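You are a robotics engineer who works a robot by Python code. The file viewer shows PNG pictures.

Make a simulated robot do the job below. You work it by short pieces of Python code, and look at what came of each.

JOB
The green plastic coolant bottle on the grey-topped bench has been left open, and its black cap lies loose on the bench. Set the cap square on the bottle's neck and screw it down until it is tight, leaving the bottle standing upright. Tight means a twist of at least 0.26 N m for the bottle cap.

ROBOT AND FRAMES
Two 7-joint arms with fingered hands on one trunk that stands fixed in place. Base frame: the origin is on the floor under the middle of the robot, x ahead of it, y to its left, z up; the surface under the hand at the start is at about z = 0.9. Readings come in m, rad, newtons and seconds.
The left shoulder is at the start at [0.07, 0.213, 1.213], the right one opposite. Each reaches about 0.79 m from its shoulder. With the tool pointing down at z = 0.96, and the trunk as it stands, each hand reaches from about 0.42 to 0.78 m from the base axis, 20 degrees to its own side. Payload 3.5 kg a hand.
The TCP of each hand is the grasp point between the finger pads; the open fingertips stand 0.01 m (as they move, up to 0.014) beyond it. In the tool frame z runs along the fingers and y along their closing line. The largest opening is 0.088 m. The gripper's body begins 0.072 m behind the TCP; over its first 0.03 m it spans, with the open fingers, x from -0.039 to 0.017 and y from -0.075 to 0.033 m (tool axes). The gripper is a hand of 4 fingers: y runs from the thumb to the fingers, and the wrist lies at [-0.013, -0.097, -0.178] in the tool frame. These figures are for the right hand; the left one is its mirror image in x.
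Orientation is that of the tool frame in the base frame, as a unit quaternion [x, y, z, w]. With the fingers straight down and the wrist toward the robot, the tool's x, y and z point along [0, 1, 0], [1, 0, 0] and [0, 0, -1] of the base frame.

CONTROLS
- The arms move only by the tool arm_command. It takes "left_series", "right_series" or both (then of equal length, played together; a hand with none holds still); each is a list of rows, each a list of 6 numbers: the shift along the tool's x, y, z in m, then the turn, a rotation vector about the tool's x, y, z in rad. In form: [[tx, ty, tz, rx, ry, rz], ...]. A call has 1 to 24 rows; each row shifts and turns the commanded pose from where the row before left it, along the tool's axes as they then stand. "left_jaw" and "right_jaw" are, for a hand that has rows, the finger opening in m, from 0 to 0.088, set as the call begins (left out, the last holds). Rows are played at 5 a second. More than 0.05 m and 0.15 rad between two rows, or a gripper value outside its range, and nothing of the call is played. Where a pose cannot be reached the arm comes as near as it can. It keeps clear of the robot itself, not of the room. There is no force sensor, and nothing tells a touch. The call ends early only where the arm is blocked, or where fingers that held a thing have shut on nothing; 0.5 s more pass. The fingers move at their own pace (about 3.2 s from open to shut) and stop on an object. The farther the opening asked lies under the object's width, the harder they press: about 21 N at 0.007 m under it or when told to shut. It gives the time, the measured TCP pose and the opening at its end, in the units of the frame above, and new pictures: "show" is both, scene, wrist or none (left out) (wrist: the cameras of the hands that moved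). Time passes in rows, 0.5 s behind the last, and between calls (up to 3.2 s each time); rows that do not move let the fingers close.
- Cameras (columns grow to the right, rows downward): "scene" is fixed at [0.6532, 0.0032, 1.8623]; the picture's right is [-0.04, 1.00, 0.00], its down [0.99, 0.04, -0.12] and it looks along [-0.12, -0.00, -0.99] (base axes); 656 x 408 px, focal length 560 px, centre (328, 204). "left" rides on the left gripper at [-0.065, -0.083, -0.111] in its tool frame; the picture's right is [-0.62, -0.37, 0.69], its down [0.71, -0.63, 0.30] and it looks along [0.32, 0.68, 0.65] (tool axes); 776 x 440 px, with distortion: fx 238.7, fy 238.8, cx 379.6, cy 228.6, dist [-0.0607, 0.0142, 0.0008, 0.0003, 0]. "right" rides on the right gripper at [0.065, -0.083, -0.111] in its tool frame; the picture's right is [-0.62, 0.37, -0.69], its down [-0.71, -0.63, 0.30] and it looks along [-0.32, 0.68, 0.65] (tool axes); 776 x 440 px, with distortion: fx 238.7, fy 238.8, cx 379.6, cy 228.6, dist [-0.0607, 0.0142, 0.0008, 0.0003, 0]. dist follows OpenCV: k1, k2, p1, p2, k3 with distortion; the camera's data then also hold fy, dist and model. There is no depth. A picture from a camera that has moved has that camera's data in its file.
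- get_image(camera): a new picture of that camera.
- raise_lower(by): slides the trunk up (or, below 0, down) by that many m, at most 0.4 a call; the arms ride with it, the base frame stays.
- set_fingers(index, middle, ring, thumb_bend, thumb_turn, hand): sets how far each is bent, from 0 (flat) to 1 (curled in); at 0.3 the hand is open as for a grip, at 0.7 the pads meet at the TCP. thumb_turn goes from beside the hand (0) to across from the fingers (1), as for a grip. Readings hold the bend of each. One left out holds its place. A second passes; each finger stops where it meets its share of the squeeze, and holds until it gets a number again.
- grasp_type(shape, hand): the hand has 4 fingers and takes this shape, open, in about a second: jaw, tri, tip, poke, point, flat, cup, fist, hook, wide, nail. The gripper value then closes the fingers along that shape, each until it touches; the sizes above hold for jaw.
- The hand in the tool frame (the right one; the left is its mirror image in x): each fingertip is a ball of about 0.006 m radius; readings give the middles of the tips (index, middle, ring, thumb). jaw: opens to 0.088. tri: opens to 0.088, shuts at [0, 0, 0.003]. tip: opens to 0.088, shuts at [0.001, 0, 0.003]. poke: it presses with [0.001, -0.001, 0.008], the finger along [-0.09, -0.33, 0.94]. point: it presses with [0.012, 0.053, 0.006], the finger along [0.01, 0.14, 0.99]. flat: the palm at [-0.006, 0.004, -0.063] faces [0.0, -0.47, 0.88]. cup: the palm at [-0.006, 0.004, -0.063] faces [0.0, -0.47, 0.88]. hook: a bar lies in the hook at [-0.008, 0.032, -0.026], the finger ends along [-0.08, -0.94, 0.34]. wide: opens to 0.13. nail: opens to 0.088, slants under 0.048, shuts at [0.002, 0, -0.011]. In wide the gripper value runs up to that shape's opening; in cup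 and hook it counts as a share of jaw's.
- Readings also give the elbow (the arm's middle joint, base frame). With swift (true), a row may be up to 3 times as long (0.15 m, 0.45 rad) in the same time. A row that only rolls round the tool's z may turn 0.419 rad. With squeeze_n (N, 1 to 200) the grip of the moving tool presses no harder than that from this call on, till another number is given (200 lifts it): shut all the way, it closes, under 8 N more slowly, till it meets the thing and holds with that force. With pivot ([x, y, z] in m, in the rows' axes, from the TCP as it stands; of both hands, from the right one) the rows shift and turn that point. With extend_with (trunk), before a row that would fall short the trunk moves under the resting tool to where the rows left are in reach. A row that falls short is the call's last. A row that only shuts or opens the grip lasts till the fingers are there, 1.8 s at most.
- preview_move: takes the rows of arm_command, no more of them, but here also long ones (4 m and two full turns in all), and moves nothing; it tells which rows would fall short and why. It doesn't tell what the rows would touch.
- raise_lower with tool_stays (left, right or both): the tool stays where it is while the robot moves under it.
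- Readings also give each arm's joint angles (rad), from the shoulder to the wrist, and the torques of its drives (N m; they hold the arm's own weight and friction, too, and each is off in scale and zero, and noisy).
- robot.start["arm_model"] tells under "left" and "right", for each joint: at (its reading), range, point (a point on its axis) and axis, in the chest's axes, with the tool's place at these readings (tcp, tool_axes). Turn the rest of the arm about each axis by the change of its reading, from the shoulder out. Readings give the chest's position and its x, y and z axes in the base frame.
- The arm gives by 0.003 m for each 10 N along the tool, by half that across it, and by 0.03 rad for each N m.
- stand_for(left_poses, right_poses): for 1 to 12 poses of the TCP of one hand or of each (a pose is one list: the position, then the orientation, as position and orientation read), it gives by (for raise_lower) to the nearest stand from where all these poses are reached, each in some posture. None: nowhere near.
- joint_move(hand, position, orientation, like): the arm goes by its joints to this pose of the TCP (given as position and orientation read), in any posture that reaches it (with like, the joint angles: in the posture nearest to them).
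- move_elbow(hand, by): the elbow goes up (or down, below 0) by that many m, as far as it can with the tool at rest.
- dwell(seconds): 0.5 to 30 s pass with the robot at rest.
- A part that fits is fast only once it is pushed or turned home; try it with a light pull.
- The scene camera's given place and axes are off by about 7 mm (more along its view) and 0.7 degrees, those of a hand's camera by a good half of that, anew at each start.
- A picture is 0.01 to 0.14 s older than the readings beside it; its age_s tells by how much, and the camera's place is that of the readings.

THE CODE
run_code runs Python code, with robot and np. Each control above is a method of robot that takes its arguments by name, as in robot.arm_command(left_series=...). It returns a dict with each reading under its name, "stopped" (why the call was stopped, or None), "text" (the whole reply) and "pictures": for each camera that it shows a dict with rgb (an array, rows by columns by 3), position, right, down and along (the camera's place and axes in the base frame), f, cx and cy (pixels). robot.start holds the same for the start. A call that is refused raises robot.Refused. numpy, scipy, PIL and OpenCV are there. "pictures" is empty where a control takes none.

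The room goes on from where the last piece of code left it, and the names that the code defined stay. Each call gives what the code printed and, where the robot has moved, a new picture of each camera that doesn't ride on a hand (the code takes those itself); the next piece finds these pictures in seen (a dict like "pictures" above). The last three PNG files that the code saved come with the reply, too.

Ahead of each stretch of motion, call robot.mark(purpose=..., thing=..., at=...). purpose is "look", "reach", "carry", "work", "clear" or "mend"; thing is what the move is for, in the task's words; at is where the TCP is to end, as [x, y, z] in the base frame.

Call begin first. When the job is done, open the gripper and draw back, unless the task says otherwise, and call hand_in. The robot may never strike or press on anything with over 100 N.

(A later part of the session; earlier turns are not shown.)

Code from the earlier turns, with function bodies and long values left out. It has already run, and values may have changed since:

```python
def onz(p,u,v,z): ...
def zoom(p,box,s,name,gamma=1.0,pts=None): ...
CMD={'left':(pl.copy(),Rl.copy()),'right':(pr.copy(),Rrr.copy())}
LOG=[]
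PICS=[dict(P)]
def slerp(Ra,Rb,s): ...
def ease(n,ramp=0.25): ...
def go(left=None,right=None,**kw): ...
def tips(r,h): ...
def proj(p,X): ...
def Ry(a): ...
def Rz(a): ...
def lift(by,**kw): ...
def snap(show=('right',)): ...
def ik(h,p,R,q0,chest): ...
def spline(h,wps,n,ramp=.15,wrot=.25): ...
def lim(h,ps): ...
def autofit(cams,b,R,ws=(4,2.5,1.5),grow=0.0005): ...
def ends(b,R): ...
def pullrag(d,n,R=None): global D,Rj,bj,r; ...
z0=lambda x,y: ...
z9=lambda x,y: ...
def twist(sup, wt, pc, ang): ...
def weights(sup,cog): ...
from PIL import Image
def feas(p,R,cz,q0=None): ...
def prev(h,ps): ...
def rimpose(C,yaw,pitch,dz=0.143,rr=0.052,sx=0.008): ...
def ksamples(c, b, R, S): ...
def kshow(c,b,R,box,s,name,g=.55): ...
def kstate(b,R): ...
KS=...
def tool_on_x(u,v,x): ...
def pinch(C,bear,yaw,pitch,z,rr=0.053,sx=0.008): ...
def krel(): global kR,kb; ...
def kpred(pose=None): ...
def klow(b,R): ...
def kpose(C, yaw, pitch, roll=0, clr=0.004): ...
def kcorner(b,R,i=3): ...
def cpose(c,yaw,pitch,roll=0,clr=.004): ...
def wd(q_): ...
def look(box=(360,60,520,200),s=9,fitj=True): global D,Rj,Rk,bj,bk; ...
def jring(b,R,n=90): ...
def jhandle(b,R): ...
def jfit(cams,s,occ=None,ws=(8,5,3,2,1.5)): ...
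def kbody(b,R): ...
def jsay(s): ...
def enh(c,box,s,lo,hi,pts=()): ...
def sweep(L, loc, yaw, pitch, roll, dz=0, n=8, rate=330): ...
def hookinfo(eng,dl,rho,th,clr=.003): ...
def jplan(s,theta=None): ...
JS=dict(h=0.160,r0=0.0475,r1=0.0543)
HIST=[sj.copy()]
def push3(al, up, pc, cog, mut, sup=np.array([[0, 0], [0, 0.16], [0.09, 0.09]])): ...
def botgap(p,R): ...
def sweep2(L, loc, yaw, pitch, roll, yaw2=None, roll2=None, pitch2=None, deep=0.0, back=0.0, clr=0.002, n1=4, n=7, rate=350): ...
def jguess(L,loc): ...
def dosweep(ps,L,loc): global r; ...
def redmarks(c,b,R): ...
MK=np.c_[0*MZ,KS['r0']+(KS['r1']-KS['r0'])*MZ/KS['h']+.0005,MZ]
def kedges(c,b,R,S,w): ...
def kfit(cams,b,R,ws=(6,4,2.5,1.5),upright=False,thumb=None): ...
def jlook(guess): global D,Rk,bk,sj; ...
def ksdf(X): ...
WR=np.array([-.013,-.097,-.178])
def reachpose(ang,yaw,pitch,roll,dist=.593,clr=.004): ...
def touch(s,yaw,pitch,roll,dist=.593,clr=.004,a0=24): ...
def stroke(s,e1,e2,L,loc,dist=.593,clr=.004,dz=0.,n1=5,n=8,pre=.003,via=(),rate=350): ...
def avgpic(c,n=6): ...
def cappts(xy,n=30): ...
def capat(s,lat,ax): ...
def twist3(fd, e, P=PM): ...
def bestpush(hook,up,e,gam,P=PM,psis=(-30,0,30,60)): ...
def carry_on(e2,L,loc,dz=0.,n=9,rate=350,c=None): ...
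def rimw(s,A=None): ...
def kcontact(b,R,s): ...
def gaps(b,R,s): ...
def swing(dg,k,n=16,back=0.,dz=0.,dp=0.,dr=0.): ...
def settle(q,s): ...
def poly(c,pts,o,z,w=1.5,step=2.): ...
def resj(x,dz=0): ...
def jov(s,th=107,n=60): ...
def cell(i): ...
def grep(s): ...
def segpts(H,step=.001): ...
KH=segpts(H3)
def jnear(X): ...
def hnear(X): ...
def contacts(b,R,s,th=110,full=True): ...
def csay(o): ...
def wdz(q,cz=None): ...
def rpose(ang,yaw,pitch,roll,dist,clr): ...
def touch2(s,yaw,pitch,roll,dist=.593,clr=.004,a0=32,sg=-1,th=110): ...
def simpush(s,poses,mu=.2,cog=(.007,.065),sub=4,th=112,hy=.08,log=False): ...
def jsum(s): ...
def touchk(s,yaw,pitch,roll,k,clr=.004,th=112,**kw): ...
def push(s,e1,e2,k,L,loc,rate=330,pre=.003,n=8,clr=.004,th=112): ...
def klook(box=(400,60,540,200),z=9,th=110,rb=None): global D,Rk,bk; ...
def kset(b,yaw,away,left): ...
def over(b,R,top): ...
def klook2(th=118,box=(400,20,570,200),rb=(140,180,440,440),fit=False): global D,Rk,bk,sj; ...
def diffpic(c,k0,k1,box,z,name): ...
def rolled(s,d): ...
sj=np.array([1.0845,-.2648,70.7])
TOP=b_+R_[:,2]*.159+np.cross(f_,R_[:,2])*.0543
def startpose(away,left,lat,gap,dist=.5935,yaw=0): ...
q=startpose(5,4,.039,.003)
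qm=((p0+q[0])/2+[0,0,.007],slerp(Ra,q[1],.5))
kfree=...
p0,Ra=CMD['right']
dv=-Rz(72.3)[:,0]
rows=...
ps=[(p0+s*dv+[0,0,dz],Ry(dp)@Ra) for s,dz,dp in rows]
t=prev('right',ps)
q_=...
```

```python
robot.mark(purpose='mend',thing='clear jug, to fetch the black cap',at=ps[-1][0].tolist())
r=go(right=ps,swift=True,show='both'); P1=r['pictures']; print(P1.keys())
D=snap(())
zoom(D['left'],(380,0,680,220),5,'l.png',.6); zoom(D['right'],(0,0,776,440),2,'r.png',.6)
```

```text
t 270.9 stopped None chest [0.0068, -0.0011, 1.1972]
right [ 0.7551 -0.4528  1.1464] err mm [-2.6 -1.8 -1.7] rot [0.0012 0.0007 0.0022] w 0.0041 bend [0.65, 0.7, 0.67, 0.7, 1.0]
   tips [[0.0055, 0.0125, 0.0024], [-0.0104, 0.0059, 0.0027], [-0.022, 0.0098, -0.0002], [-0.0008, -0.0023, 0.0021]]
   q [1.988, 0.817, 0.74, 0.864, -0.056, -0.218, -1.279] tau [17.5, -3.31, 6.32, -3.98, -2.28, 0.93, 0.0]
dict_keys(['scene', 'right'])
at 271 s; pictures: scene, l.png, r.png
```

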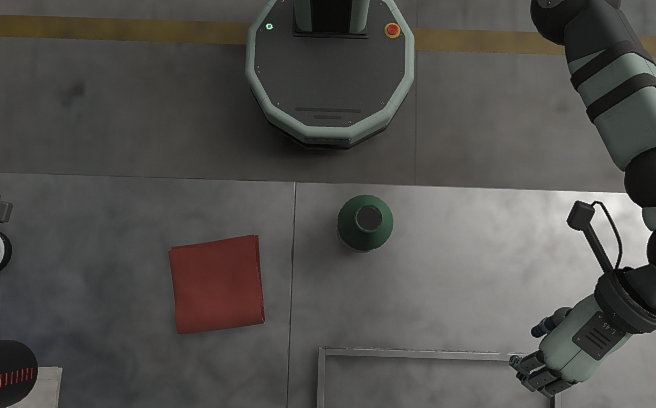

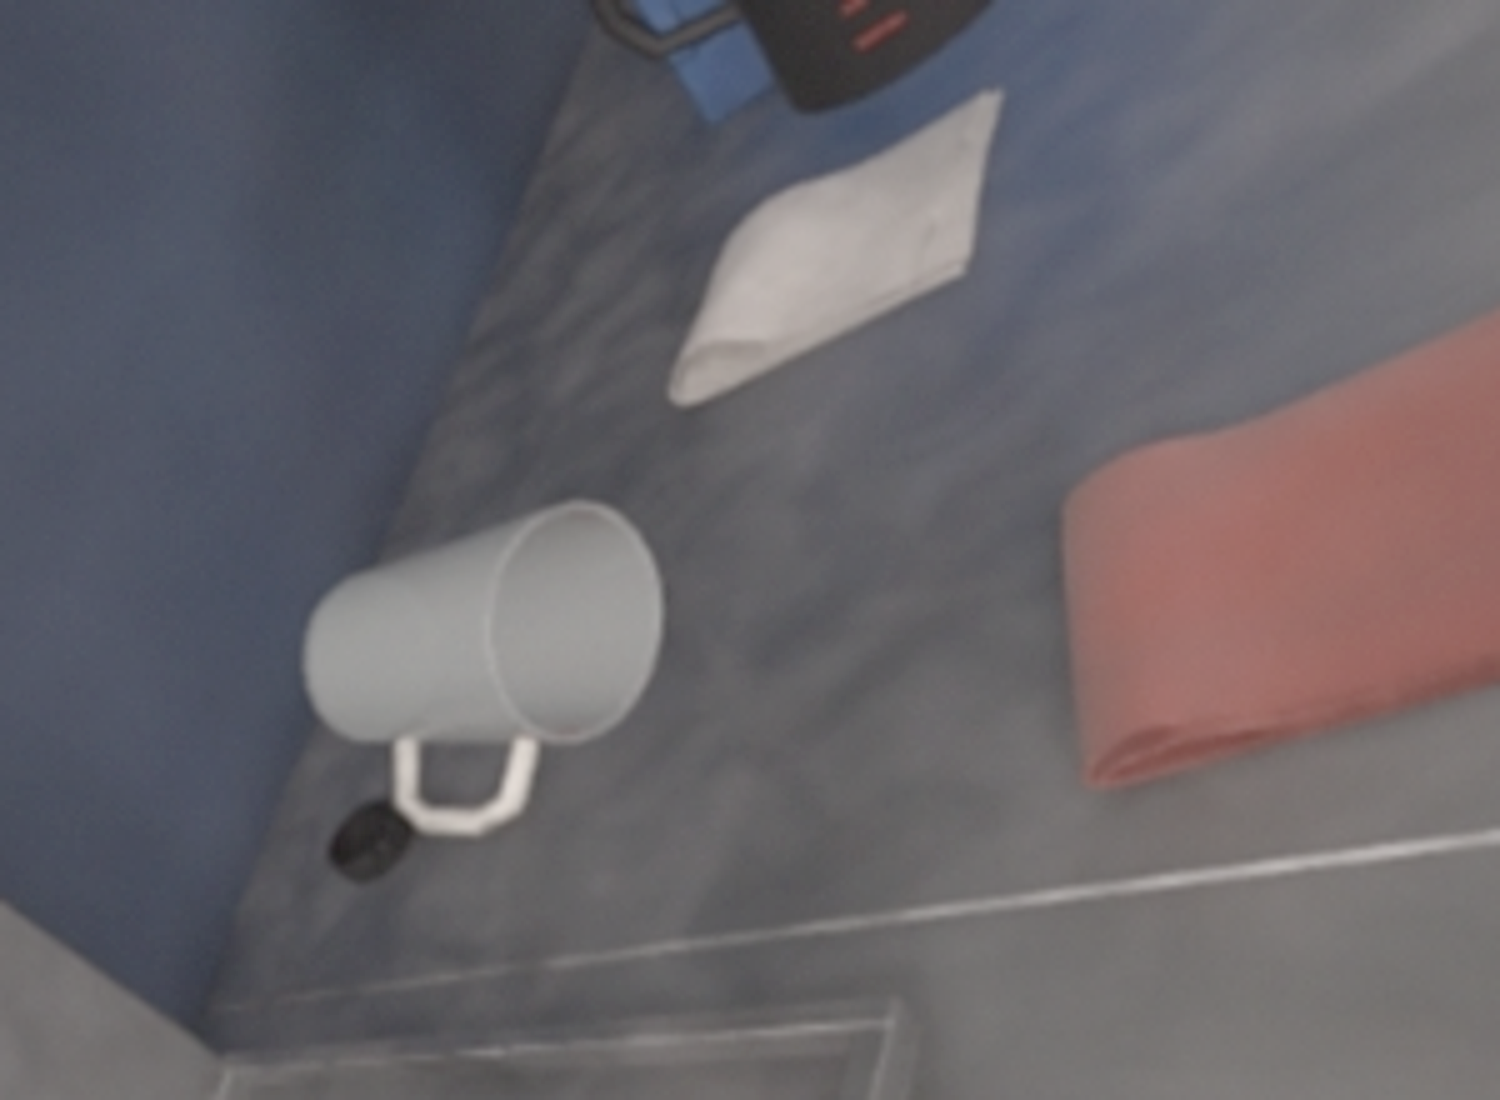

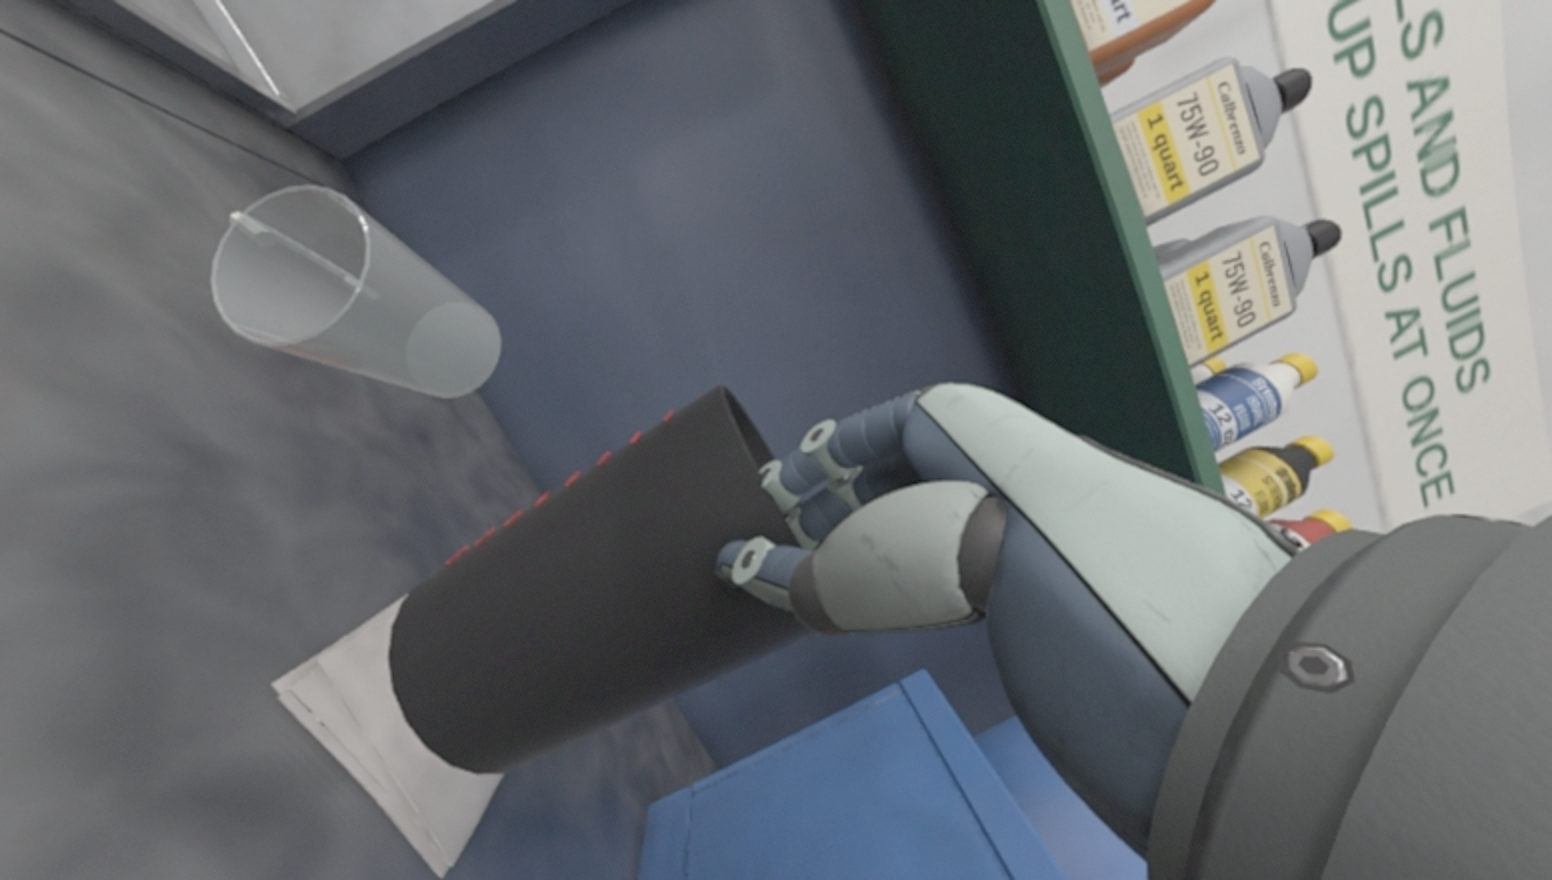

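```python
s_,e_,n_=jfit([D['left'],D['right']],sj,ws=(10,8,6,4,3,2,1.5)); print(jsay(s_),e_,n_)
a=zoom(P1['right'],(90,70,290,250),4,None,.6); b=zoom(D['right'],(90,70,290,250),4,None,.6,proj(D['right'],jov(s_,118))); Image.fromarray(np.hstack([a,b])).save('r.png')
diffpic('left',kfree,len(PICS)-1,(430,80,540,190),11,'l.png')
bk,Rk,e_,n_=kfit([D['right'],D['scene'],D['left']],*kpred(),ws=(12,8,6,4,3,2.5),thumb=tips(LOG[-1],'right')[3]); print(kstate(bk,Rk),'pred',kstate(*kpred()),e_,n_)
```

```text
('base', array([ 1.0912, -0.2601]), 'gam 71.7', 'mouth', array([ 0.9394, -0.2099]), 'near rim', array([ 0.9223, -0.2615])) 0.44 [151, 157]
('base', array([ 0.8193, -0.4624,  1.0077]), 'yaw -0.5 bottom-away 3.9 top-left 1.9') pred ('base', array([ 0.814 , -0.4669,  1.0078]), 'yaw 0.1 bottom-away 1.5 top-left 3.9') 0.48 [34, 16, 15]
at 271 s; pictures: r.png, l.png
```

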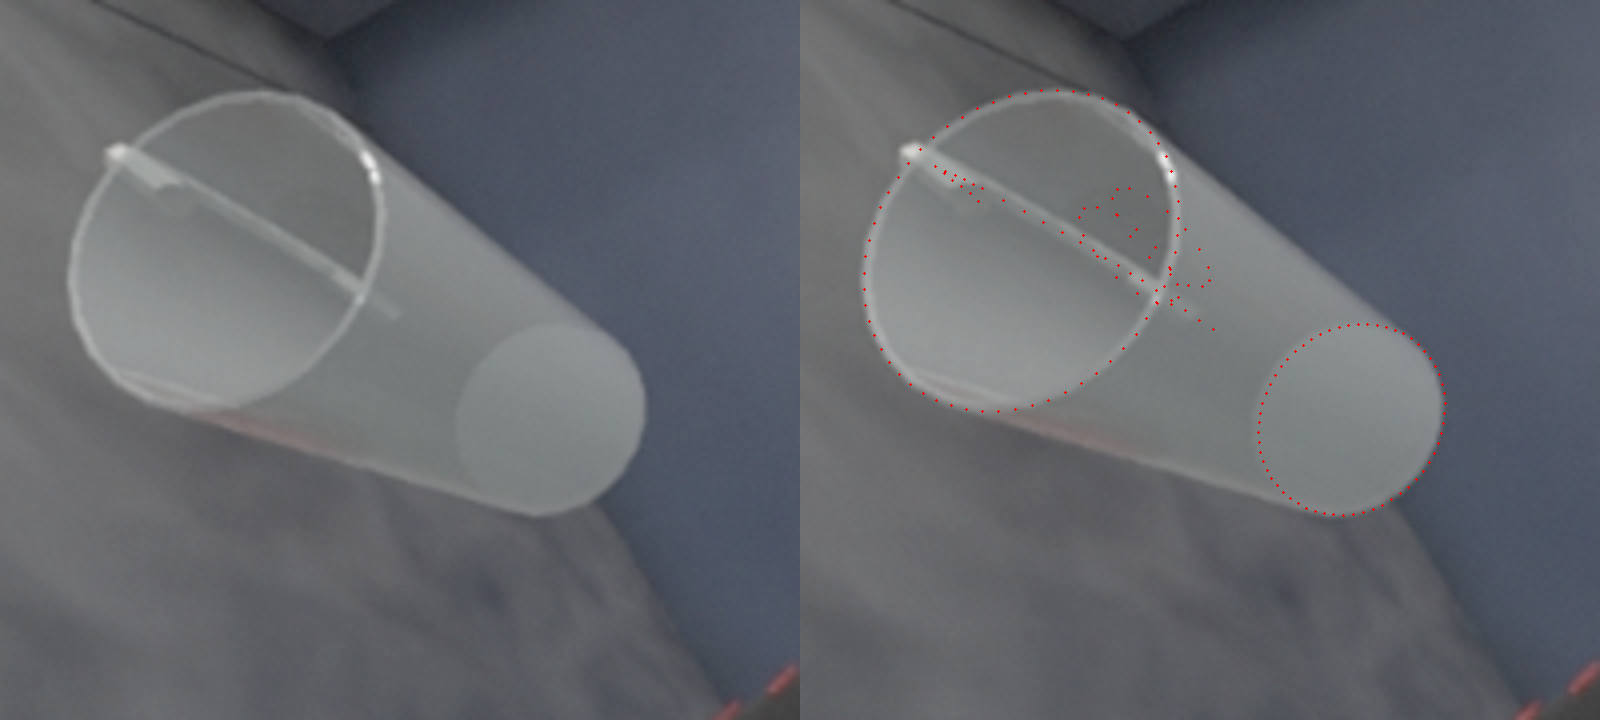

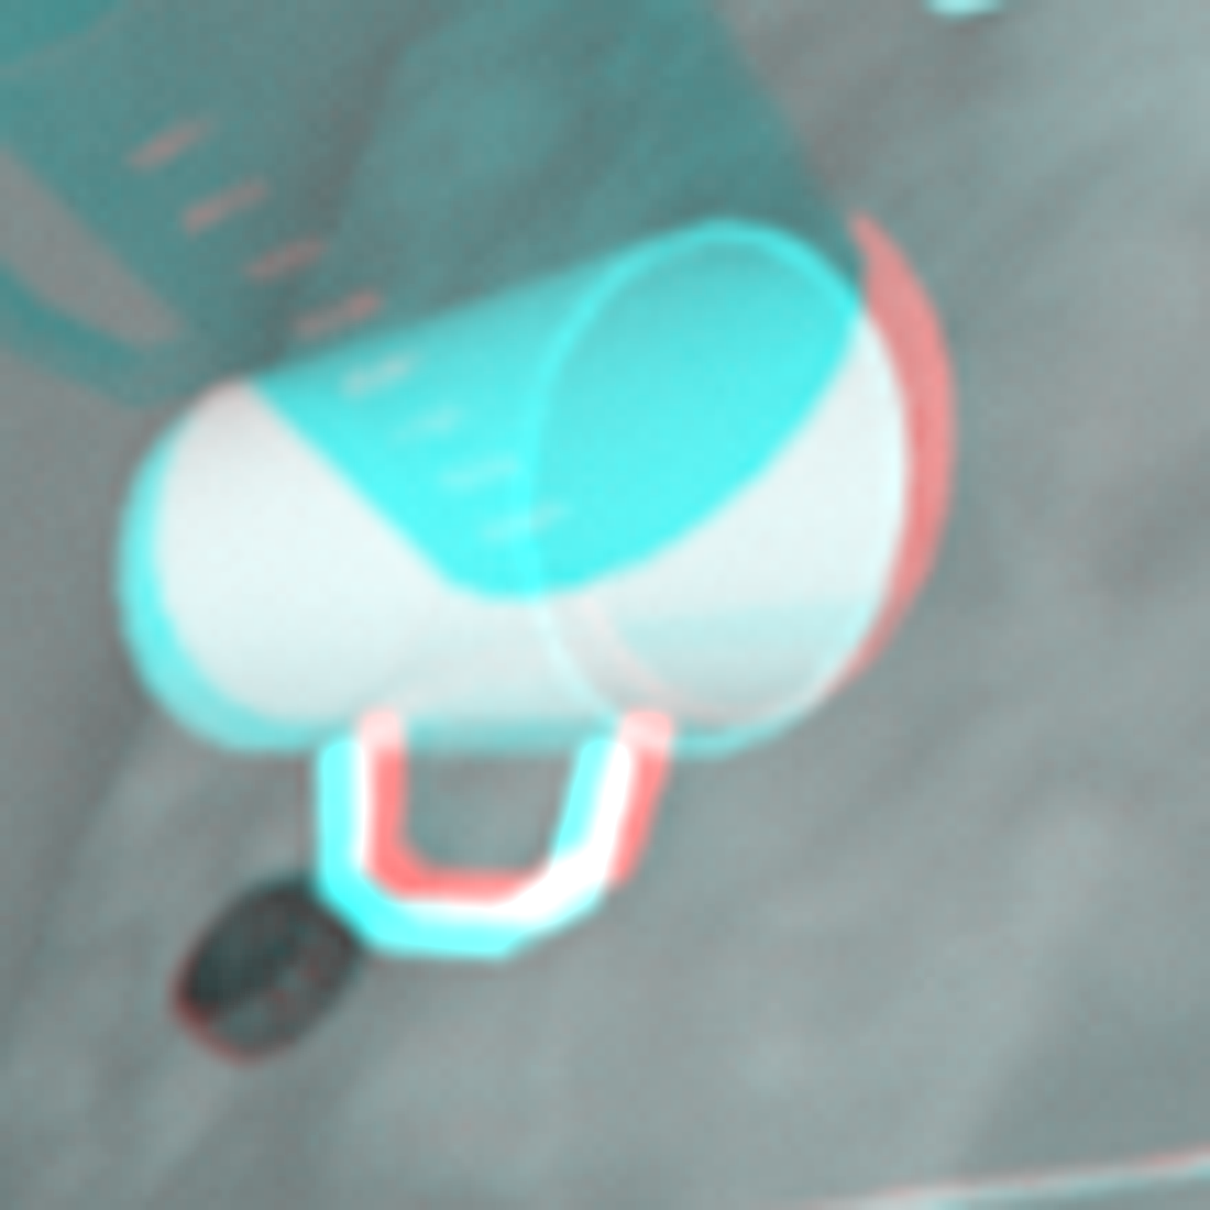

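```python
sj=s_.copy(); krel(); HIST.append(sj.copy())
ks=[k for k in range(len(PICS)-12,len(PICS))]
for k in ks: print(k,PICS[k]['right']['position'],end='; ')
b0=np.array([0.8059,-0.2563,0.9372]); _,R0_=kpred(kset(b0,-25.9,6.2,0))
for px in [(122.6,357.1),(131.4,387.4),(140,392.9)]:
    for z in np.arange(1.08,.92,-.002):
        x=R0_.T@(onz(D['scene'],px,z).ravel()-b0)
        if np.hypot(*x[:2])>KS['r0']+(KS['r1']-KS['r0'])*x[2]/KS['h']-.002: print(px,round(z,3),x.round(3)); break
def under(b,R,s,th=118):
    return contacts(b,R,s,th)['bw']
def edgepose(s,beta,depth,yaw,away,left,gap=0.):
    # pose whose base edge touches the clear jug's outer wall, beta from the top (+ toward the handle side), depth behind the rim
    bj,Rj=jplan(s); f_=Rz(s[2])[:,0]; ax=Rj[:,2]; up=np.cross(f_,ax); rad=np.cos(np.radians(beta))*up+np.sin(np.radians(beta))*f_
    h=.16-depth; pt=bj+ax*h+rad*(JS['r0']+(JS['r1']-JS['r0'])*h/.16); n=rad-.0425*ax; n/=np.linalg.norm(n)
    _,Rb=kpred(kset(pt,yaw,away,left)); d=-n+(n@Rb[:,2])*Rb[:,2]; d/=np.linalg.norm(d)
    return kset(pt+n*gap-KS['r0']*d,yaw,away,left)
print()
for g,beta,left in [(71.7,55,-5),(71.7,65,-5),(95,-18,10),(100,-18,10),(90,18,-10)]:
  for away in (28,33,38,43):
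    s=np.r_[sj[:2],g]; best=min(((wdz(edgepose(s,beta,.012,yaw,away,left)),yaw) for yaw in range(-20,21,2))); q=edgepose(s,beta,.012,best[1],away,left)
    print(g,beta,away,'dist %.4f yaw %d'%best,'tcp',q[0].round(3),'wrist',(q[0]+q[1]@WR).round(3),csay(contacts(*kpred(q),s,118)))
```

```text
93 [ 0.6936 -0.0754  0.9775]; 94 [ 0.6564 -0.1712  0.9741]; 95 [ 0.6378 -0.1103  1.0778]; 96 [ 0.7114 -0.0268  1.0496]; 97 [ 0.6962 -0.0328  1.0572]; 98 [ 0.6973 -0.033   1.1816]; 99 [ 0.711  -0.1177  1.1575]; 100 [ 0.711  -0.1189  1.1519]; 101 [ 0.6913 -0.174   1.1519]; 102 [ 0.7084 -0.1045  1.1577]; 103 [ 0.7084 -0.1008  1.1512]; 104 [ 0.6117 -0.4005  1.1669]; Traceback (most recent call last):
  File "code219", line 7, in <module>
    x=R0_.T@(onz(D['scene'],px,z).ravel()-b0)
             ~~~^^^^^^^^^^^^^^^^^
TypeError: onz() missing 1 required positional argument: 'z'
at 271 s; pictures: none, as the robot has not moved
```

```python
for px in [(122.6,357.1),(131.4,387.4),(140,392.9)]:
    for z in np.arange(1.08,.92,-.002):
        x=R0_.T@(onz(D['scene'],*px,z).ravel()-b0)
        if np.hypot(*x[:2])>KS['r0']+(KS['r1']-KS['r0'])*x[2]/KS['h']-.002: print(px,round(z,3),x.round(3)); break
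def edgepose(s,beta,depth,yaw,away,left,gap=0.):
    # pose whose base edge touches the clear jug's outer wall, beta from the top (+ toward the handle side), depth behind the rim
    bj,Rj=jplan(s); f_=Rz(s[2])[:,0]; ax=Rj[:,2]; up=np.cross(f_,ax); rad=np.cos(np.radians(beta))*up+np.sin(np.radians(beta))*f_
    h=.16-depth; pt=bj+ax*h+rad*(JS['r0']+(JS['r1']-JS['r0'])*h/.16); n=rad-.0425*ax; n/=np.linalg.norm(n)
    _,Rb=kpred(kset(pt,yaw,away,left)); d=-n+(n@Rb[:,2])*Rb[:,2]; d/=np.linalg.norm(d)
    return kset(pt+n*gap-KS['r0']*d,yaw,away,left)
for g,beta,left in [(71.7,55,-5),(71.7,65,-5),(95,-18,10),(100,-18,10),(90,18,-10)]:
  for away in (28,33,38,43):
    s=np.r_[sj[:2],g]; best=min(((wdz(edgepose(s,beta,.012,yaw,away,left)),yaw) for yaw in range(-20,21,2))); q=edgepose(s,beta,.012,best[1],away,left)
    print(g,beta,away,'dist %.4f yaw %d'%best,'tcp',q[0].round(3),'wrist',(q[0]+q[1]@WR).round(3),csay(contacts(*kpred(q),s,118)))
```

```text
(122.6, 357.1) 0.976 [ 0.016 -0.045  0.037]
(131.4, 387.4) 0.982 [ 0.047 -0.009  0.04 ]
(140, 392.9) 0.986 [0.047 0.008 0.044]
71.7 55 28 dist 0.6039 yaw -2 tcp [ 0.873 -0.137  1.1  ] wrist [ 0.672 -0.167  1.095] {'hw': np.float64(82.3), 'bw': 'gap -0.0 dir 23 up -35 ax 0.147 lat 0.043 k [-0.026 -0.04   0.   ]', 'hh': np.float64(129.4), 'bh': np.float64(50.2)}
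71.7 55 33 dist 0.5963 yaw -2 tcp [ 0.864 -0.138  1.092] wrist [ 0.664 -0.168  1.069] {'hw': np.float64(83.8), 'bw': 'gap -0.0 dir 23 up -34 ax 0.148 lat 0.044 k [-0.028 -0.039  0.   ]', 'hh': np.float64(131.8), 'bh': np.float64(49.5)}
71.7 55 38 dist 0.5908 yaw -2 tcp [ 0.856 -0.138  1.083] wrist [ 0.659 -0.168  1.043] {'hw': np.float64(84.9), 'bw': 'gap -0.0 dir 23 up -35 ax 0.147 lat 0.043 k [-0.028 -0.039  0.   ]', 'hh': np.float64(134.0), 'bh': np.float64(48.8)}
71.7 55 43 dist 0.5874 yaw -2 tcp [ 0.848 -0.139  1.074] wrist [ 0.656 -0.169  1.016] {'hw': np.float64(85.6), 'bw': 'gap -0.0 dir 23 up -34 ax 0.148 lat 0.044 k [-0.03  -0.037  0.   ]', 'hh': np.float64(135.9), 'bh': np.float64(48.0)}
71.7 65 28 dist 0.6025 yaw -2 tcp [ 0.871 -0.131  1.091] wrist [ 0.67  -0.161  1.085] {'hw': np.float64(79.0), 'bw': 'gap -0.0 dir 22 up -25 ax 0.146 lat 0.048 k [-0.022 -0.043  0.   ]', 'hh': np.float64(121.8), 'bh': np.float64(42.5)}
71.7 65 33 dist 0.5947 yaw -2 tcp [ 0.862 -0.131  1.082] wrist [ 0.662 -0.161  1.059] {'hw': np.float64(80.0), 'bw': 'gap -0.0 dir 22 up -25 ax 0.148 lat 0.048 k [-0.024 -0.041  0.   ]', 'hh': np.float64(123.8), 'bh': np.float64(41.9)}
71.7 65 38 dist 0.5891 yaw -2 tcp [ 0.854 -0.131  1.073] wrist [ 0.657 -0.161  1.032] {'hw': np.float64(80.6), 'bw': 'gap -0.0 dir 22 up -25 ax 0.147 lat 0.048 k [-0.024 -0.041  0.   ]', 'hh': np.float64(125.5), 'bh': np.float64(41.2)}
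71.7 65 43 dist 0.5858 yaw -2 tcp [ 0.846 -0.131  1.062] wrist [ 0.653 -0.161  1.005] {'hw': np.float64(80.8), 'bw': 'gap -0.1 dir 22 up -28 ax 0.152 lat 0.047 k [-0.026 -0.04   0.005]', 'hh': np.float64(127.0), 'bh': np.float64(40.4)}
95 -18 28 dist 0.5943 yaw -6 tcp [ 0.864 -0.28   1.125] wrist [ 0.661 -0.271  1.124] {'hw': np.float64(84.7), 'bw': 'gap -0.0 dir 19 up -71 ax 0.146 lat -0.016 k [-0.039  0.028  0.   ]', 'hh': np.float64(178.8), 'bh': np.float64(92.5)}
95 -18 33 dist 0.5865 yaw -6 tcp [ 0.856 -0.276  1.117] wrist [ 0.654 -0.268  1.098] {'hw': np.float64(88.2), 'bw': 'gap -0.0 dir 19 up -72 ax 0.146 lat -0.016 k [-0.04   0.026  0.   ]', 'hh': np.float64(180.4), 'bh': np.float64(92.4)}
95 -18 38 dist 0.5806 yaw -6 tcp [ 0.848 -0.273  1.109] wrist [ 0.648 -0.265  1.072] {'hw': np.float64(91.3), 'bw': 'gap -0.0 dir 19 up -72 ax 0.146 lat -0.016 k [-0.041  0.024  0.   ]', 'hh': np.float64(181.7), 'bh': np.float64(92.3)}
95 -18 43 dist 0.5768 yaw -6 tcp [ 0.84  -0.271  1.1  ] wrist [ 0.645 -0.263  1.046] {'hw': np.float64(93.9), 'bw': 'gap -0.0 dir 19 up -71 ax 0.146 lat -0.016 k [-0.043  0.022  0.   ]', 'hh': np.float64(182.8), 'bh': np.float64(92.3)}
100 -18 28 dist 0.5998 yaw -6 tcp [ 0.869 -0.291  1.125] wrist [ 0.666 -0.282  1.124] {'hw': np.float64(86.0), 'bw': 'gap -0.0 dir 23 up -71 ax 0.147 lat -0.017 k [-0.04   0.026  0.   ]', 'hh': np.float64(180.4), 'bh': np.float64(92.7)}
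100 -18 33 dist 0.5917 yaw -6 tcp [ 0.86  -0.288  1.118] wrist [ 0.658 -0.279  1.099] {'hw': np.float64(89.3), 'bw': 'gap -0.0 dir 23 up -71 ax 0.147 lat -0.017 k [-0.041  0.024  0.   ]', 'hh': np.float64(181.8), 'bh': np.float64(92.6)}
100 -18 38 dist 0.5857 yaw -6 tcp [ 0.852 -0.285  1.109] wrist [ 0.652 -0.276  1.072] {'hw': np.float64(92.2), 'bw': 'gap -0.0 dir 23 up -71 ax 0.147 lat -0.017 k [-0.043  0.022  0.   ]', 'hh': np.float64(182.9), 'bh': np.float64(92.5)}
100 -18 43 dist 0.5817 yaw -6 tcp [ 0.844 -0.282  1.1  ] wrist [ 0.648 -0.274  1.046] {'hw': np.float64(94.5), 'bw': 'gap -0.0 dir 25 up -72 ax 0.146 lat -0.016 k [-0.043  0.022  0.   ]', 'hh': np.float64(183.7), 'bh': np.float64(92.4)}
90 18 28 dist 0.5880 yaw -10 tcp [ 0.86  -0.216  1.125] wrist [ 0.658 -0.226  1.115] {'hw': np.float64(79.5), 'bw': 'gap -0.0 dir 14 up -72 ax 0.146 lat 0.016 k [-0.034 -0.034  0.   ]', 'hh': np.float64(153.7), 'bh': np.float64(70.7)}
90 18 33 dist 0.5814 yaw -10 tcp [ 0.852 -0.218  1.117] wrist [ 0.651 -0.227  1.09 ] {'hw': np.float64(83.9), 'bw': 'gap -0.0 dir 14 up -71 ax 0.146 lat 0.017 k [-0.037 -0.03   0.   ]', 'hh': np.float64(157.5), 'bh': np.float64(70.4)}
90 18 38 dist 0.5765 yaw -10 tcp [ 0.844 -0.219  1.109] wrist [ 0.646 -0.229  1.064] {'hw': np.float64(87.8), 'bw': 'gap -0.0 dir 14 up -72 ax 0.146 lat 0.016 k [-0.039 -0.028  0.   ]', 'hh': np.float64(160.7), 'bh': np.float64(70.2)}
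90 18 43 dist 0.5735 yaw -10 tcp [ 0.836 -0.22   1.1  ] wrist [ 0.643 -0.231  1.038] {'hw': np.float64(91.1), 'bw': 'gap -0.0 dir 14 up -72 ax 0.146 lat 0.016 k [-0.04  -0.026  0.   ]', 'hh': np.float64(163.5), 'bh': np.float64(70.1)}
at 271 s; pictures: none, as the robot has not moved
```

```python
q=kset((.845,-.16,1.02),-2,30,-3); qm=kset((.815,-.31,1.02),-1,15,0)
ps=spline('right',[qm,q],14,ramp=.3,wrot=.1); t=prev('right',ps); g_=[round(min(v['gap'] for v in contacts(*kpred(q_),sj,118).values()),3) for q_ in ps]
print(lim('right',ps),t,g_,min(botgap(*q_)[0] for q_ in ps),(q[0]+q[1]@WR).round(3))
if 'every' in t and min(g_)>.015:
    robot.mark(purpose='mend',thing='clear jug, to fetch the black cap',at=ps[-1][0].tolist())
    r=go(right=ps); print(r['right_elbow'])
```

```text
(np.float64(0.031), np.float64(0.055)) every row is in reach
 [np.float64(0.179), np.float64(0.171), np.float64(0.158), np.float64(0.141), np.float64(0.123), np.float64(0.106), np.float64(0.092), np.float64(0.08), np.float64(0.073), np.float64(0.069), np.float64(0.069), np.float64(0.071), np.float64(0.072), np.float64(0.073)] 0.119 [ 0.525 -0.186  1.105]
t 275.1 stopped None chest [0.0065, -0.0001, 1.1973]
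right [ 0.7243 -0.1567  1.1181] err mm [-1.7  2.4  1.7] rot [ 0.0045  0.0006 -0.0021] w 0.0034 bend [0.64, 0.7, 0.66, 0.7, 1.0]
   tips [[0.0057, 0.0135, 0.0021], [-0.0104, 0.0059, 0.0027], [-0.0218, 0.0103, -0.0001], [-0.0005, -0.0026, 0.0019]]
   q [1.815, 0.529, 0.717, 1.51, -0.747, 0.908, -1.627] tau [17.2, -0.43, 7.16, -3.33, -1.98, 0.27, 0.01]
[0.3307, -0.3429, 1.2421]
at 275 s; pictures: scene
```

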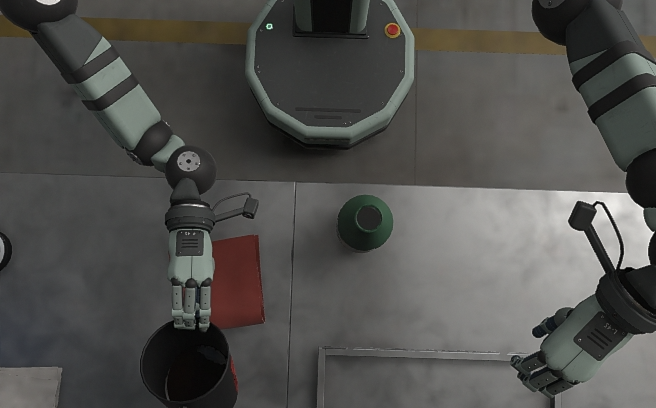

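```python
c0=CMD['right']; r=lift(-.125,tool_stays='right'); print(c0[0],CMD['right'][0])
D=snap(())
bk,Rk,e_,n_=kfit([D['right'],D['scene'],D['left']],*kpred(),ws=(12,8,6,4,3,2.5),thumb=tips(LOG[-1],'right')[3]); print(kstate(bk,Rk),'pred',kstate(*kpred()),e_,n_)
s_,e_,n_=jfit([D['left'],D['right']],sj,occ=kbody(bk,Rk),ws=(4,3,2,1.5)); print(jsay(s_),e_,n_)
P_=np.vstack([jov(sj,118),kbody(bk,Rk),bk+KH[::6]@Rk.T,bk+MK@Rk.T])
zoom(D['left'],(400,0,580,175),7,'l.png',.55,proj(D['left'],P_)); zoom(D['right'],(140,160,440,440),4,'r.png',.55,proj(D['right'],P_))
```

```text
t 277.6 stopped None chest [0.0058, -0.0004, 1.074]
right [ 0.7245 -0.1567  1.1186] err mm [0. 0. 0.] rot [ 0.0058 -0.0005 -0.0012] w 0.003 bend [0.64, 0.7, 0.67, 0.7, 1.0]
   tips [[0.0057, 0.0135, 0.0021], [-0.0104, 0.0059, 0.0027], [-0.0233, 0.0103, -0.0002], [-0.0005, -0.0026, 0.0019]]
   q [2.03, 0.646, 0.974, 1.602, -0.253, 0.829, -1.473] tau [16.45, -0.43, 8.12, -3.07, -2.11, 0.7, -0.07]
[ 0.726  -0.1591  1.1164] [ 0.7245 -0.1567  1.1186]
('base', array([ 0.8348, -0.1632,  1.0152]), 'yaw 0.4 bottom-away 25.2 top-left 0.2') pred ('base', array([ 0.8435, -0.1572,  1.0222]), 'yaw -2.3 bottom-away 30.0 top-left -3.4') 0.32 [37, 20, 44]
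('base', array([ 1.0946, -0.2619]), 'gam 70.6', 'mouth', array([ 0.9438, -0.2089]), 'near rim', array([ 0.9258, -0.2601])) 0.4 [128, 71]
at 278 s; pictures: scene, l.png, r.png
```

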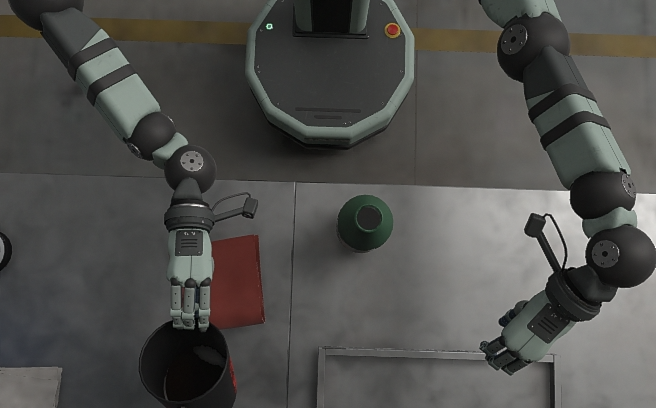

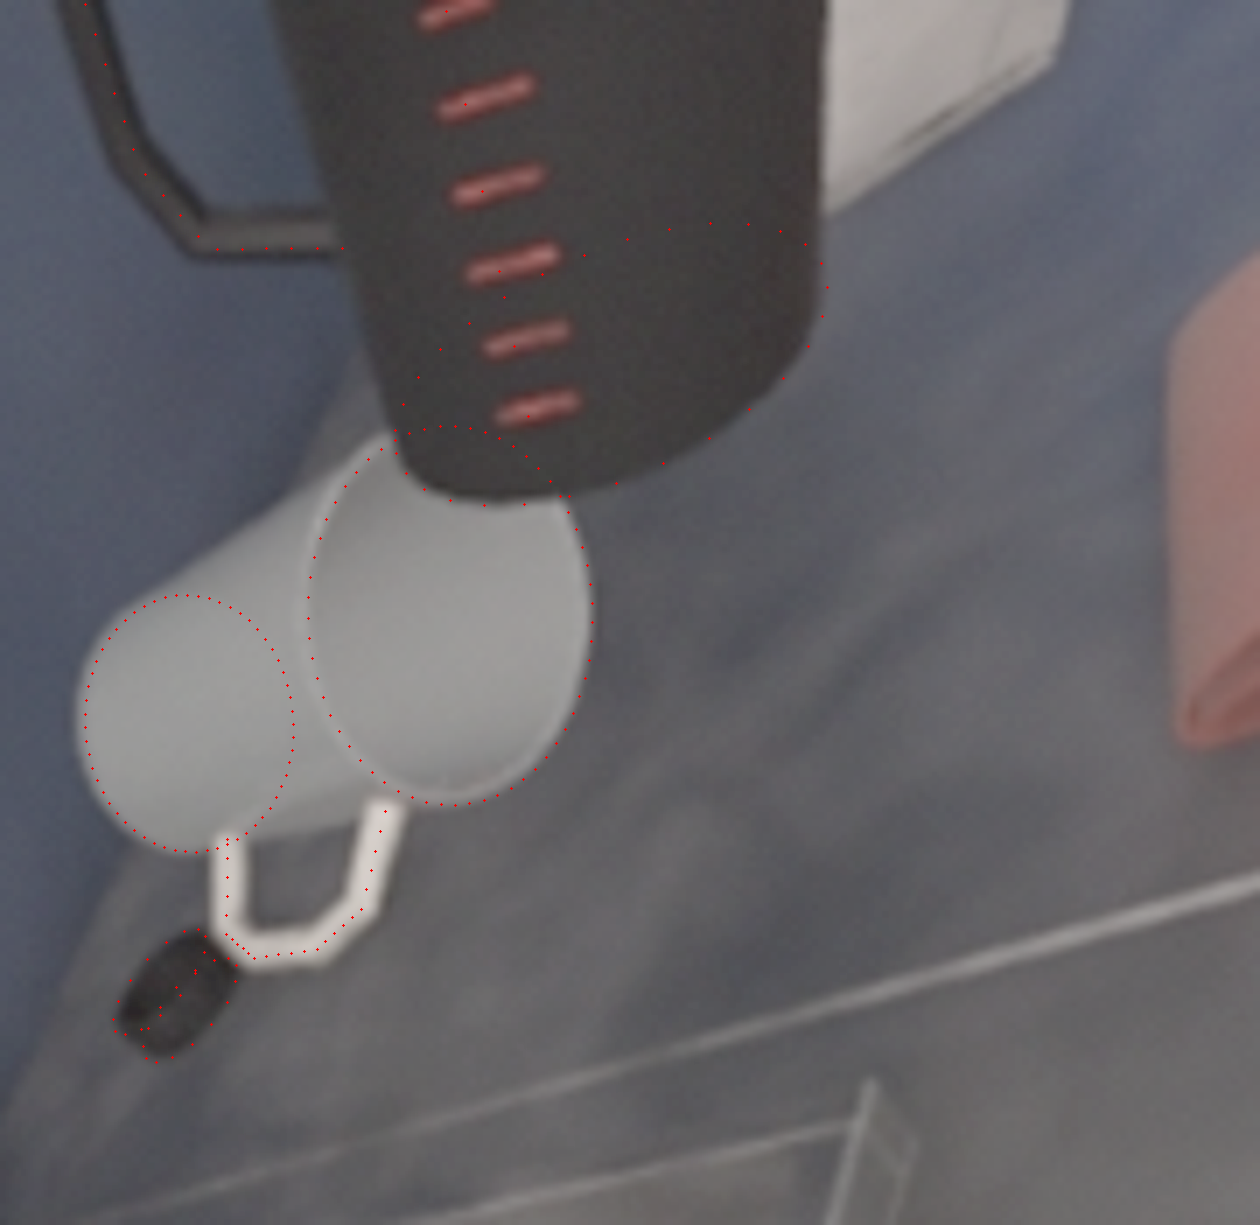

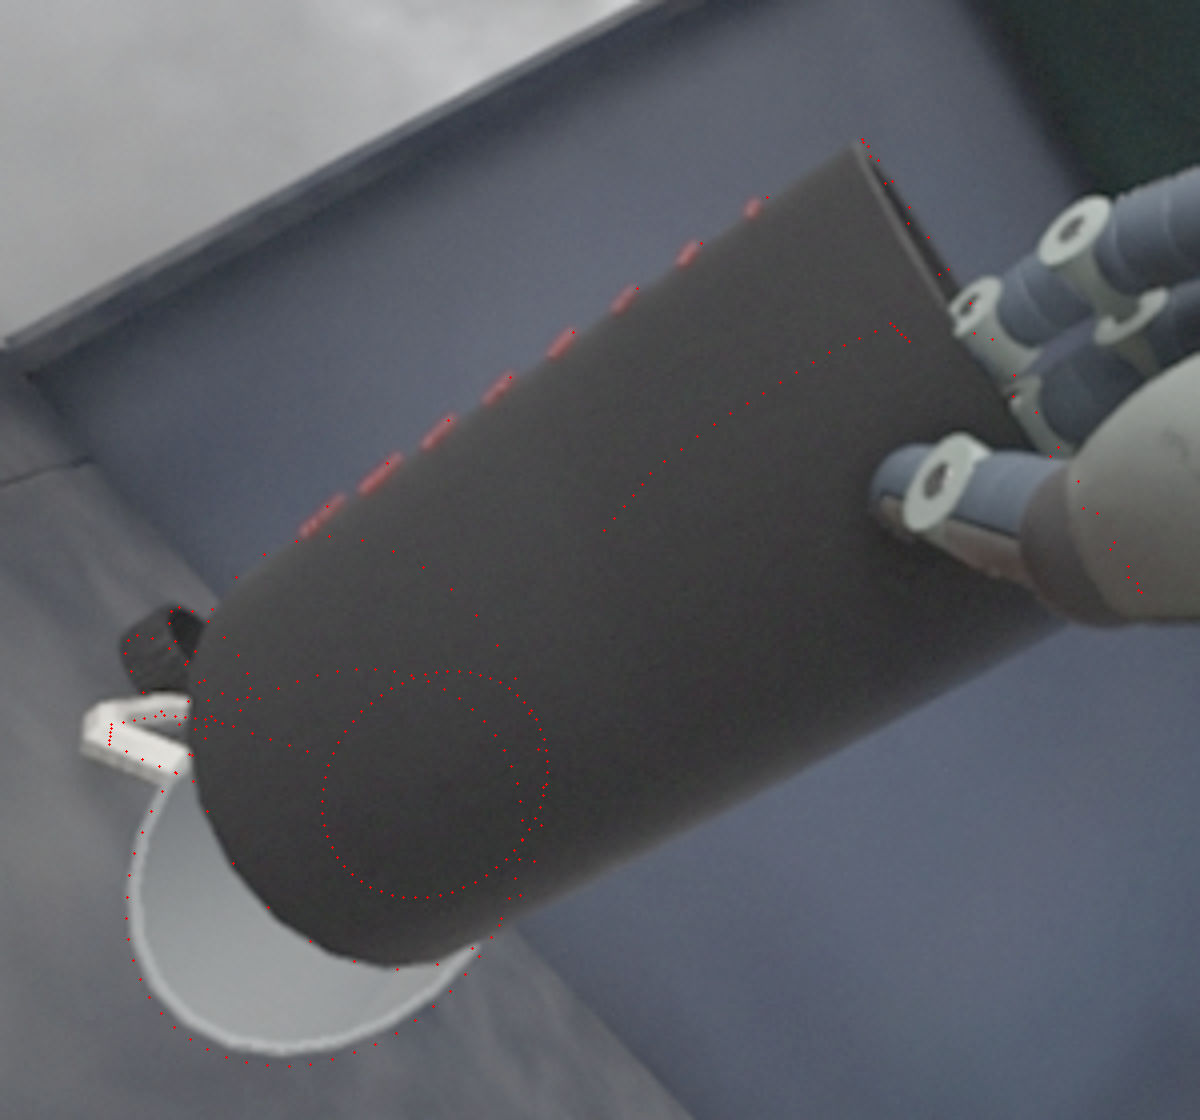

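```python
krel(); sj=np.array([1.0925,-.2608,71.2]); cz=LOG[-1]['chest position'][2]
CMD['right']=((c0[0]+CMD['right'][0])/2,CMD['right'][1])
for beta in (40,60,75):
  for left in (-10,0):
    for away in (33,38,43):
        best=min(((wdz(edgepose(sj,beta,.010,yaw,away,left),cz),yaw) for yaw in range(-20,21,2))); q=edgepose(sj,beta,.010,best[1],away,left)
        print(beta,left,away,'dist %.4f yaw %d'%best,'tcp',q[0].round(3),'wrist',(q[0]+q[1]@WR).round(3),csay(contacts(*kpred(q),sj,118))['bw'],round(kcontact(*kpred(q),sj)['gap'],4))
```

```text
40 -10 33 dist 0.5989 yaw -4 tcp [ 0.864 -0.156  1.103] wrist [ 0.668 -0.18   1.058] gap -0.0 dir 25 up -50 ax 0.149 lat 0.034 k [-0.032 -0.036  0.   ] 0.0015
40 -10 38 dist 0.5968 yaw -4 tcp [ 0.856 -0.157  1.095] wrist [ 0.664 -0.181  1.032] gap -0.0 dir 25 up -49 ax 0.149 lat 0.034 k [-0.034 -0.034  0.   ] 0.0017
40 -10 43 dist 0.5980 yaw -4 tcp [ 0.849 -0.157  1.085] wrist [ 0.663 -0.182  1.006] gap -0.0 dir 25 up -51 ax 0.148 lat 0.033 k [-0.034 -0.034  0.   ] 0.0017
40 0 33 dist 0.6034 yaw 2 tcp [ 0.869 -0.145  1.102] wrist [ 0.672 -0.177  1.064] gap -0.0 dir 25 up -50 ax 0.148 lat 0.034 k [-0.036 -0.032  0.   ] 0.0017
40 0 38 dist 0.6002 yaw 2 tcp [ 0.861 -0.147  1.094] wrist [ 0.668 -0.178  1.039] gap -0.0 dir 25 up -50 ax 0.149 lat 0.034 k [-0.037 -0.03   0.   ] 0.002
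40 0 43 dist 0.6001 yaw 2 tcp [ 0.853 -0.148  1.085] wrist [ 0.666 -0.179  1.013] gap -0.0 dir 25 up -50 ax 0.148 lat 0.034 k [-0.037 -0.03   0.   ] 0.0021
60 -10 33 dist 0.5977 yaw -4 tcp [ 0.861 -0.138  1.086] wrist [ 0.665 -0.163  1.041] gap -0.0 dir 23 up -30 ax 0.148 lat 0.046 k [-0.024 -0.041  0.   ] 0.0009
60 -10 38 dist 0.5964 yaw -4 tcp [ 0.853 -0.138  1.076] wrist [ 0.661 -0.163  1.014] gap -0.0 dir 23 up -29 ax 0.150 lat 0.046 k [-0.026 -0.04   0.   ] 0.0005
60 -10 43 dist 0.5985 yaw -4 tcp [ 0.845 -0.138  1.066] wrist [ 0.66  -0.163  0.987] gap -0.0 dir 23 up -32 ax 0.154 lat 0.045 k [-0.028 -0.039  0.005] 0.0001
60 0 33 dist 0.6018 yaw 2 tcp [ 0.865 -0.127  1.084] wrist [ 0.669 -0.159  1.045] gap -0.0 dir 23 up -30 ax 0.149 lat 0.046 k [-0.028 -0.039  0.   ] 0.0013
60 0 38 dist 0.5996 yaw 2 tcp [ 0.857 -0.127  1.075] wrist [ 0.664 -0.159  1.019] gap -0.0 dir 23 up -30 ax 0.148 lat 0.046 k [-0.028 -0.039  0.   ] 0.0011
60 0 43 dist 0.6006 yaw 4 tcp [ 0.849 -0.133  1.066] wrist [ 0.663 -0.171  0.994] gap -0.0 dir 23 up -30 ax 0.149 lat 0.046 k [-0.03  -0.037  0.   ] 0.0007
75 -10 33 dist 0.5960 yaw -4 tcp [ 0.858 -0.13   1.07 ] wrist [ 0.661 -0.154  1.025] gap -1.0 dir -22 up 22 ax 0.157 lat 0.049 k [-0.022 -0.043  0.01 ] -0.0011
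75 -10 38 dist 0.5952 yaw -2 tcp [ 0.849 -0.134  1.06 ] wrist [ 0.658 -0.166  0.998] gap -1.0 dir -23 up 26 ax 0.152 lat 0.048 k [-0.017 -0.045  0.01 ] -0.0018
75 -10 43 dist 0.5980 yaw -2 tcp [ 0.841 -0.134  1.049] wrist [ 0.657 -0.165  0.97 ] gap -1.0 dir -23 up 36 ax 0.157 lat 0.043 k [-0.015 -0.046  0.02 ] -0.0024
75 0 33 dist 0.5999 yaw 4 tcp [ 0.861 -0.122  1.068] wrist [ 0.666 -0.161  1.03 ] gap -0.2 dir 22 up -19 ax 0.152 lat 0.050 k [-0.024 -0.042  0.005] -0.0001
75 0 38 dist 0.5981 yaw 4 tcp [ 0.853 -0.123  1.059] wrist [ 0.661 -0.161  1.003] gap -0.6 dir 22 up -22 ax 0.158 lat 0.050 k [-0.026 -0.04   0.01 ] -0.0006
75 0 43 dist 0.5999 yaw 4 tcp [ 0.845 -0.123  1.048] wrist [ 0.659 -0.161  0.976] gap -1.0 dir 22 up -22 ax 0.156 lat 0.049 k [-0.024 -0.042  0.01 ] -0.0011
at 278 s; pictures: none, as the robot has not moved
```

```python
def atreach(q,dist=.592):
    p=q[0].copy()
    for i in range(4): p[0]+=dist-wdz((p,q[1]),cz)
    return p,q[1]
q0=atreach(edgepose(sj,52,.006,-4,36,-8,.006)); q1=atreach(edgepose(np.r_[sj[:2],86],48,.018,-6,36,-8))
sw=[atreach((q0[0]*(1-u)+q1[0]*u,slerp(q0[1],q1[1],u))) for u in np.r_[0,ease(8,.25)]]
print(q0[0],q1[0],csay(contacts(*kpred(q0),sj,118)))
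for dx in (-.004,0,.004,.008):
    s_=simpush(sj+[dx,0,0],sw,th=118); print(dx,jsum(s_),csay(contacts(*kpred(sw[-1]),s_,118)))
qa=(q0[0]+[0,.006,.002],q0[1])
ps=spline('right',[(qa[0]+[-.05,.002,.008],qa[1]),qa],10,ramp=.3,wrot=.1); t=prev('right',ps+sw); g_=[round(min(v['gap'] for v in contacts(*kpred(q_),sj,118).values()),3) for q_ in ps]
print(lim('right',ps),t,g_,min(botgap(*q_)[0] for q_ in ps))
```

```text
[ 0.8528 -0.134   1.0916] [ 0.8553 -0.1705  1.087 ] {'hw': np.float64(89.3), 'bw': np.float64(4.6), 'hh': np.float64(139.6), 'bh': np.float64(58.8)}
-0.004 s [ 1.0885 -0.2608 85.0207] mid [ 1.0089 -0.2539] minx 0.9241 {'hw': np.float64(80.9), 'bw': 'gap -0.0 dir 10 up -42 ax 0.129 lat 0.039 k [-0.024 -0.041  0.   ]', 'hh': np.float64(138.7), 'bh': np.float64(47.5)}
0 s [ 1.0925 -0.2608 85.3165] mid [ 1.0128 -0.2543] minx 0.9283 {'hw': np.float64(80.8), 'bw': 'gap -0.0 dir 10 up -41 ax 0.132 lat 0.039 k [-0.024 -0.041  0.   ]', 'hh': np.float64(137.7), 'bh': np.float64(48.0)}
0.004 s [ 1.0965 -0.2608 85.5999] mid [ 1.0168 -0.2547] minx 0.9325 {'hw': np.float64(80.6), 'bw': 'gap -0.0 dir 10 up -43 ax 0.134 lat 0.038 k [-0.022 -0.043  0.   ]', 'hh': np.float64(136.8), 'bh': np.float64(48.7)}
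0.008 s [ 1.1028 -0.2624 85.3982] mid [ 1.0231 -0.256 ] minx 0.9387 {'hw': np.float64(80.5), 'bw': 'gap -0.0 dir 10 up -42 ax 0.141 lat 0.039 k [-0.022 -0.043  0.   ]', 'hh': np.float64(135.4), 'bh': np.float64(50.3)}
(np.float64(0.02), np.float64(0.064)) every row is in reach
 [np.float64(0.075), np.float64(0.068), np.float64(0.059), np.float64(0.049), np.float64(0.038), np.float64(0.027), np.float64(0.017), np.float64(0.011), np.float64(0.01), np.float64(0.01)] 0.094
at 278 s; pictures: scene
```

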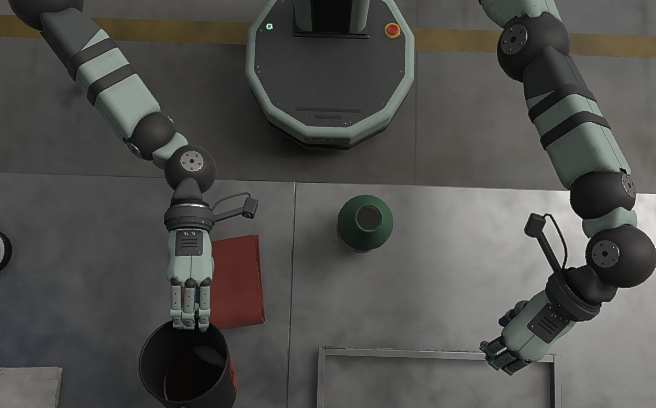

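```python
robot.mark(purpose='mend',thing='clear jug, to fetch the black cap',at=ps[-1][0].tolist())
r=go(right=ps); klook((390,30,540,180),8,118,(140,160,440,440))
```

```text
t 280.2 stopped None chest [0.0055, -0.0002, 1.0729]
right [ 0.8553 -0.1261  1.0949] err mm [2.5 1.9 1.3] rot [ 0.0025  0.003  -0.0036] w 0.0031 bend [0.63, 0.7, 0.67, 0.7, 1.0]
   tips [[0.0057, 0.0135, 0.0021], [-0.0097, 0.0065, 0.0028], [-0.0236, 0.0088, 0.0001], [-0.0005, -0.0026, 0.0019]]
   q [1.583, -0.033, 0.564, 0.188, -0.267, 0.515, -0.733] tau [21.57, 0.39, 1.69, -6.84, -1.37, 1.62, 0.03]
('base', array([ 0.9866, -0.1278,  1.0139]), 'yaw -4.3 bottom-away 37.1 top-left -6.4') pred ('base', array([ 0.9837, -0.1226,  1.0148]), 'yaw -4.3 bottom-away 35.8 top-left -8.2') 0.3 [29, 0, 78] clr 0.0831
{'hw': np.float64(94.2), 'bw': np.float64(9.4), 'hh': np.float64(143.4), 'bh': np.float64(59.8)}
at 280 s; pictures: scene, l.png, r.png
```

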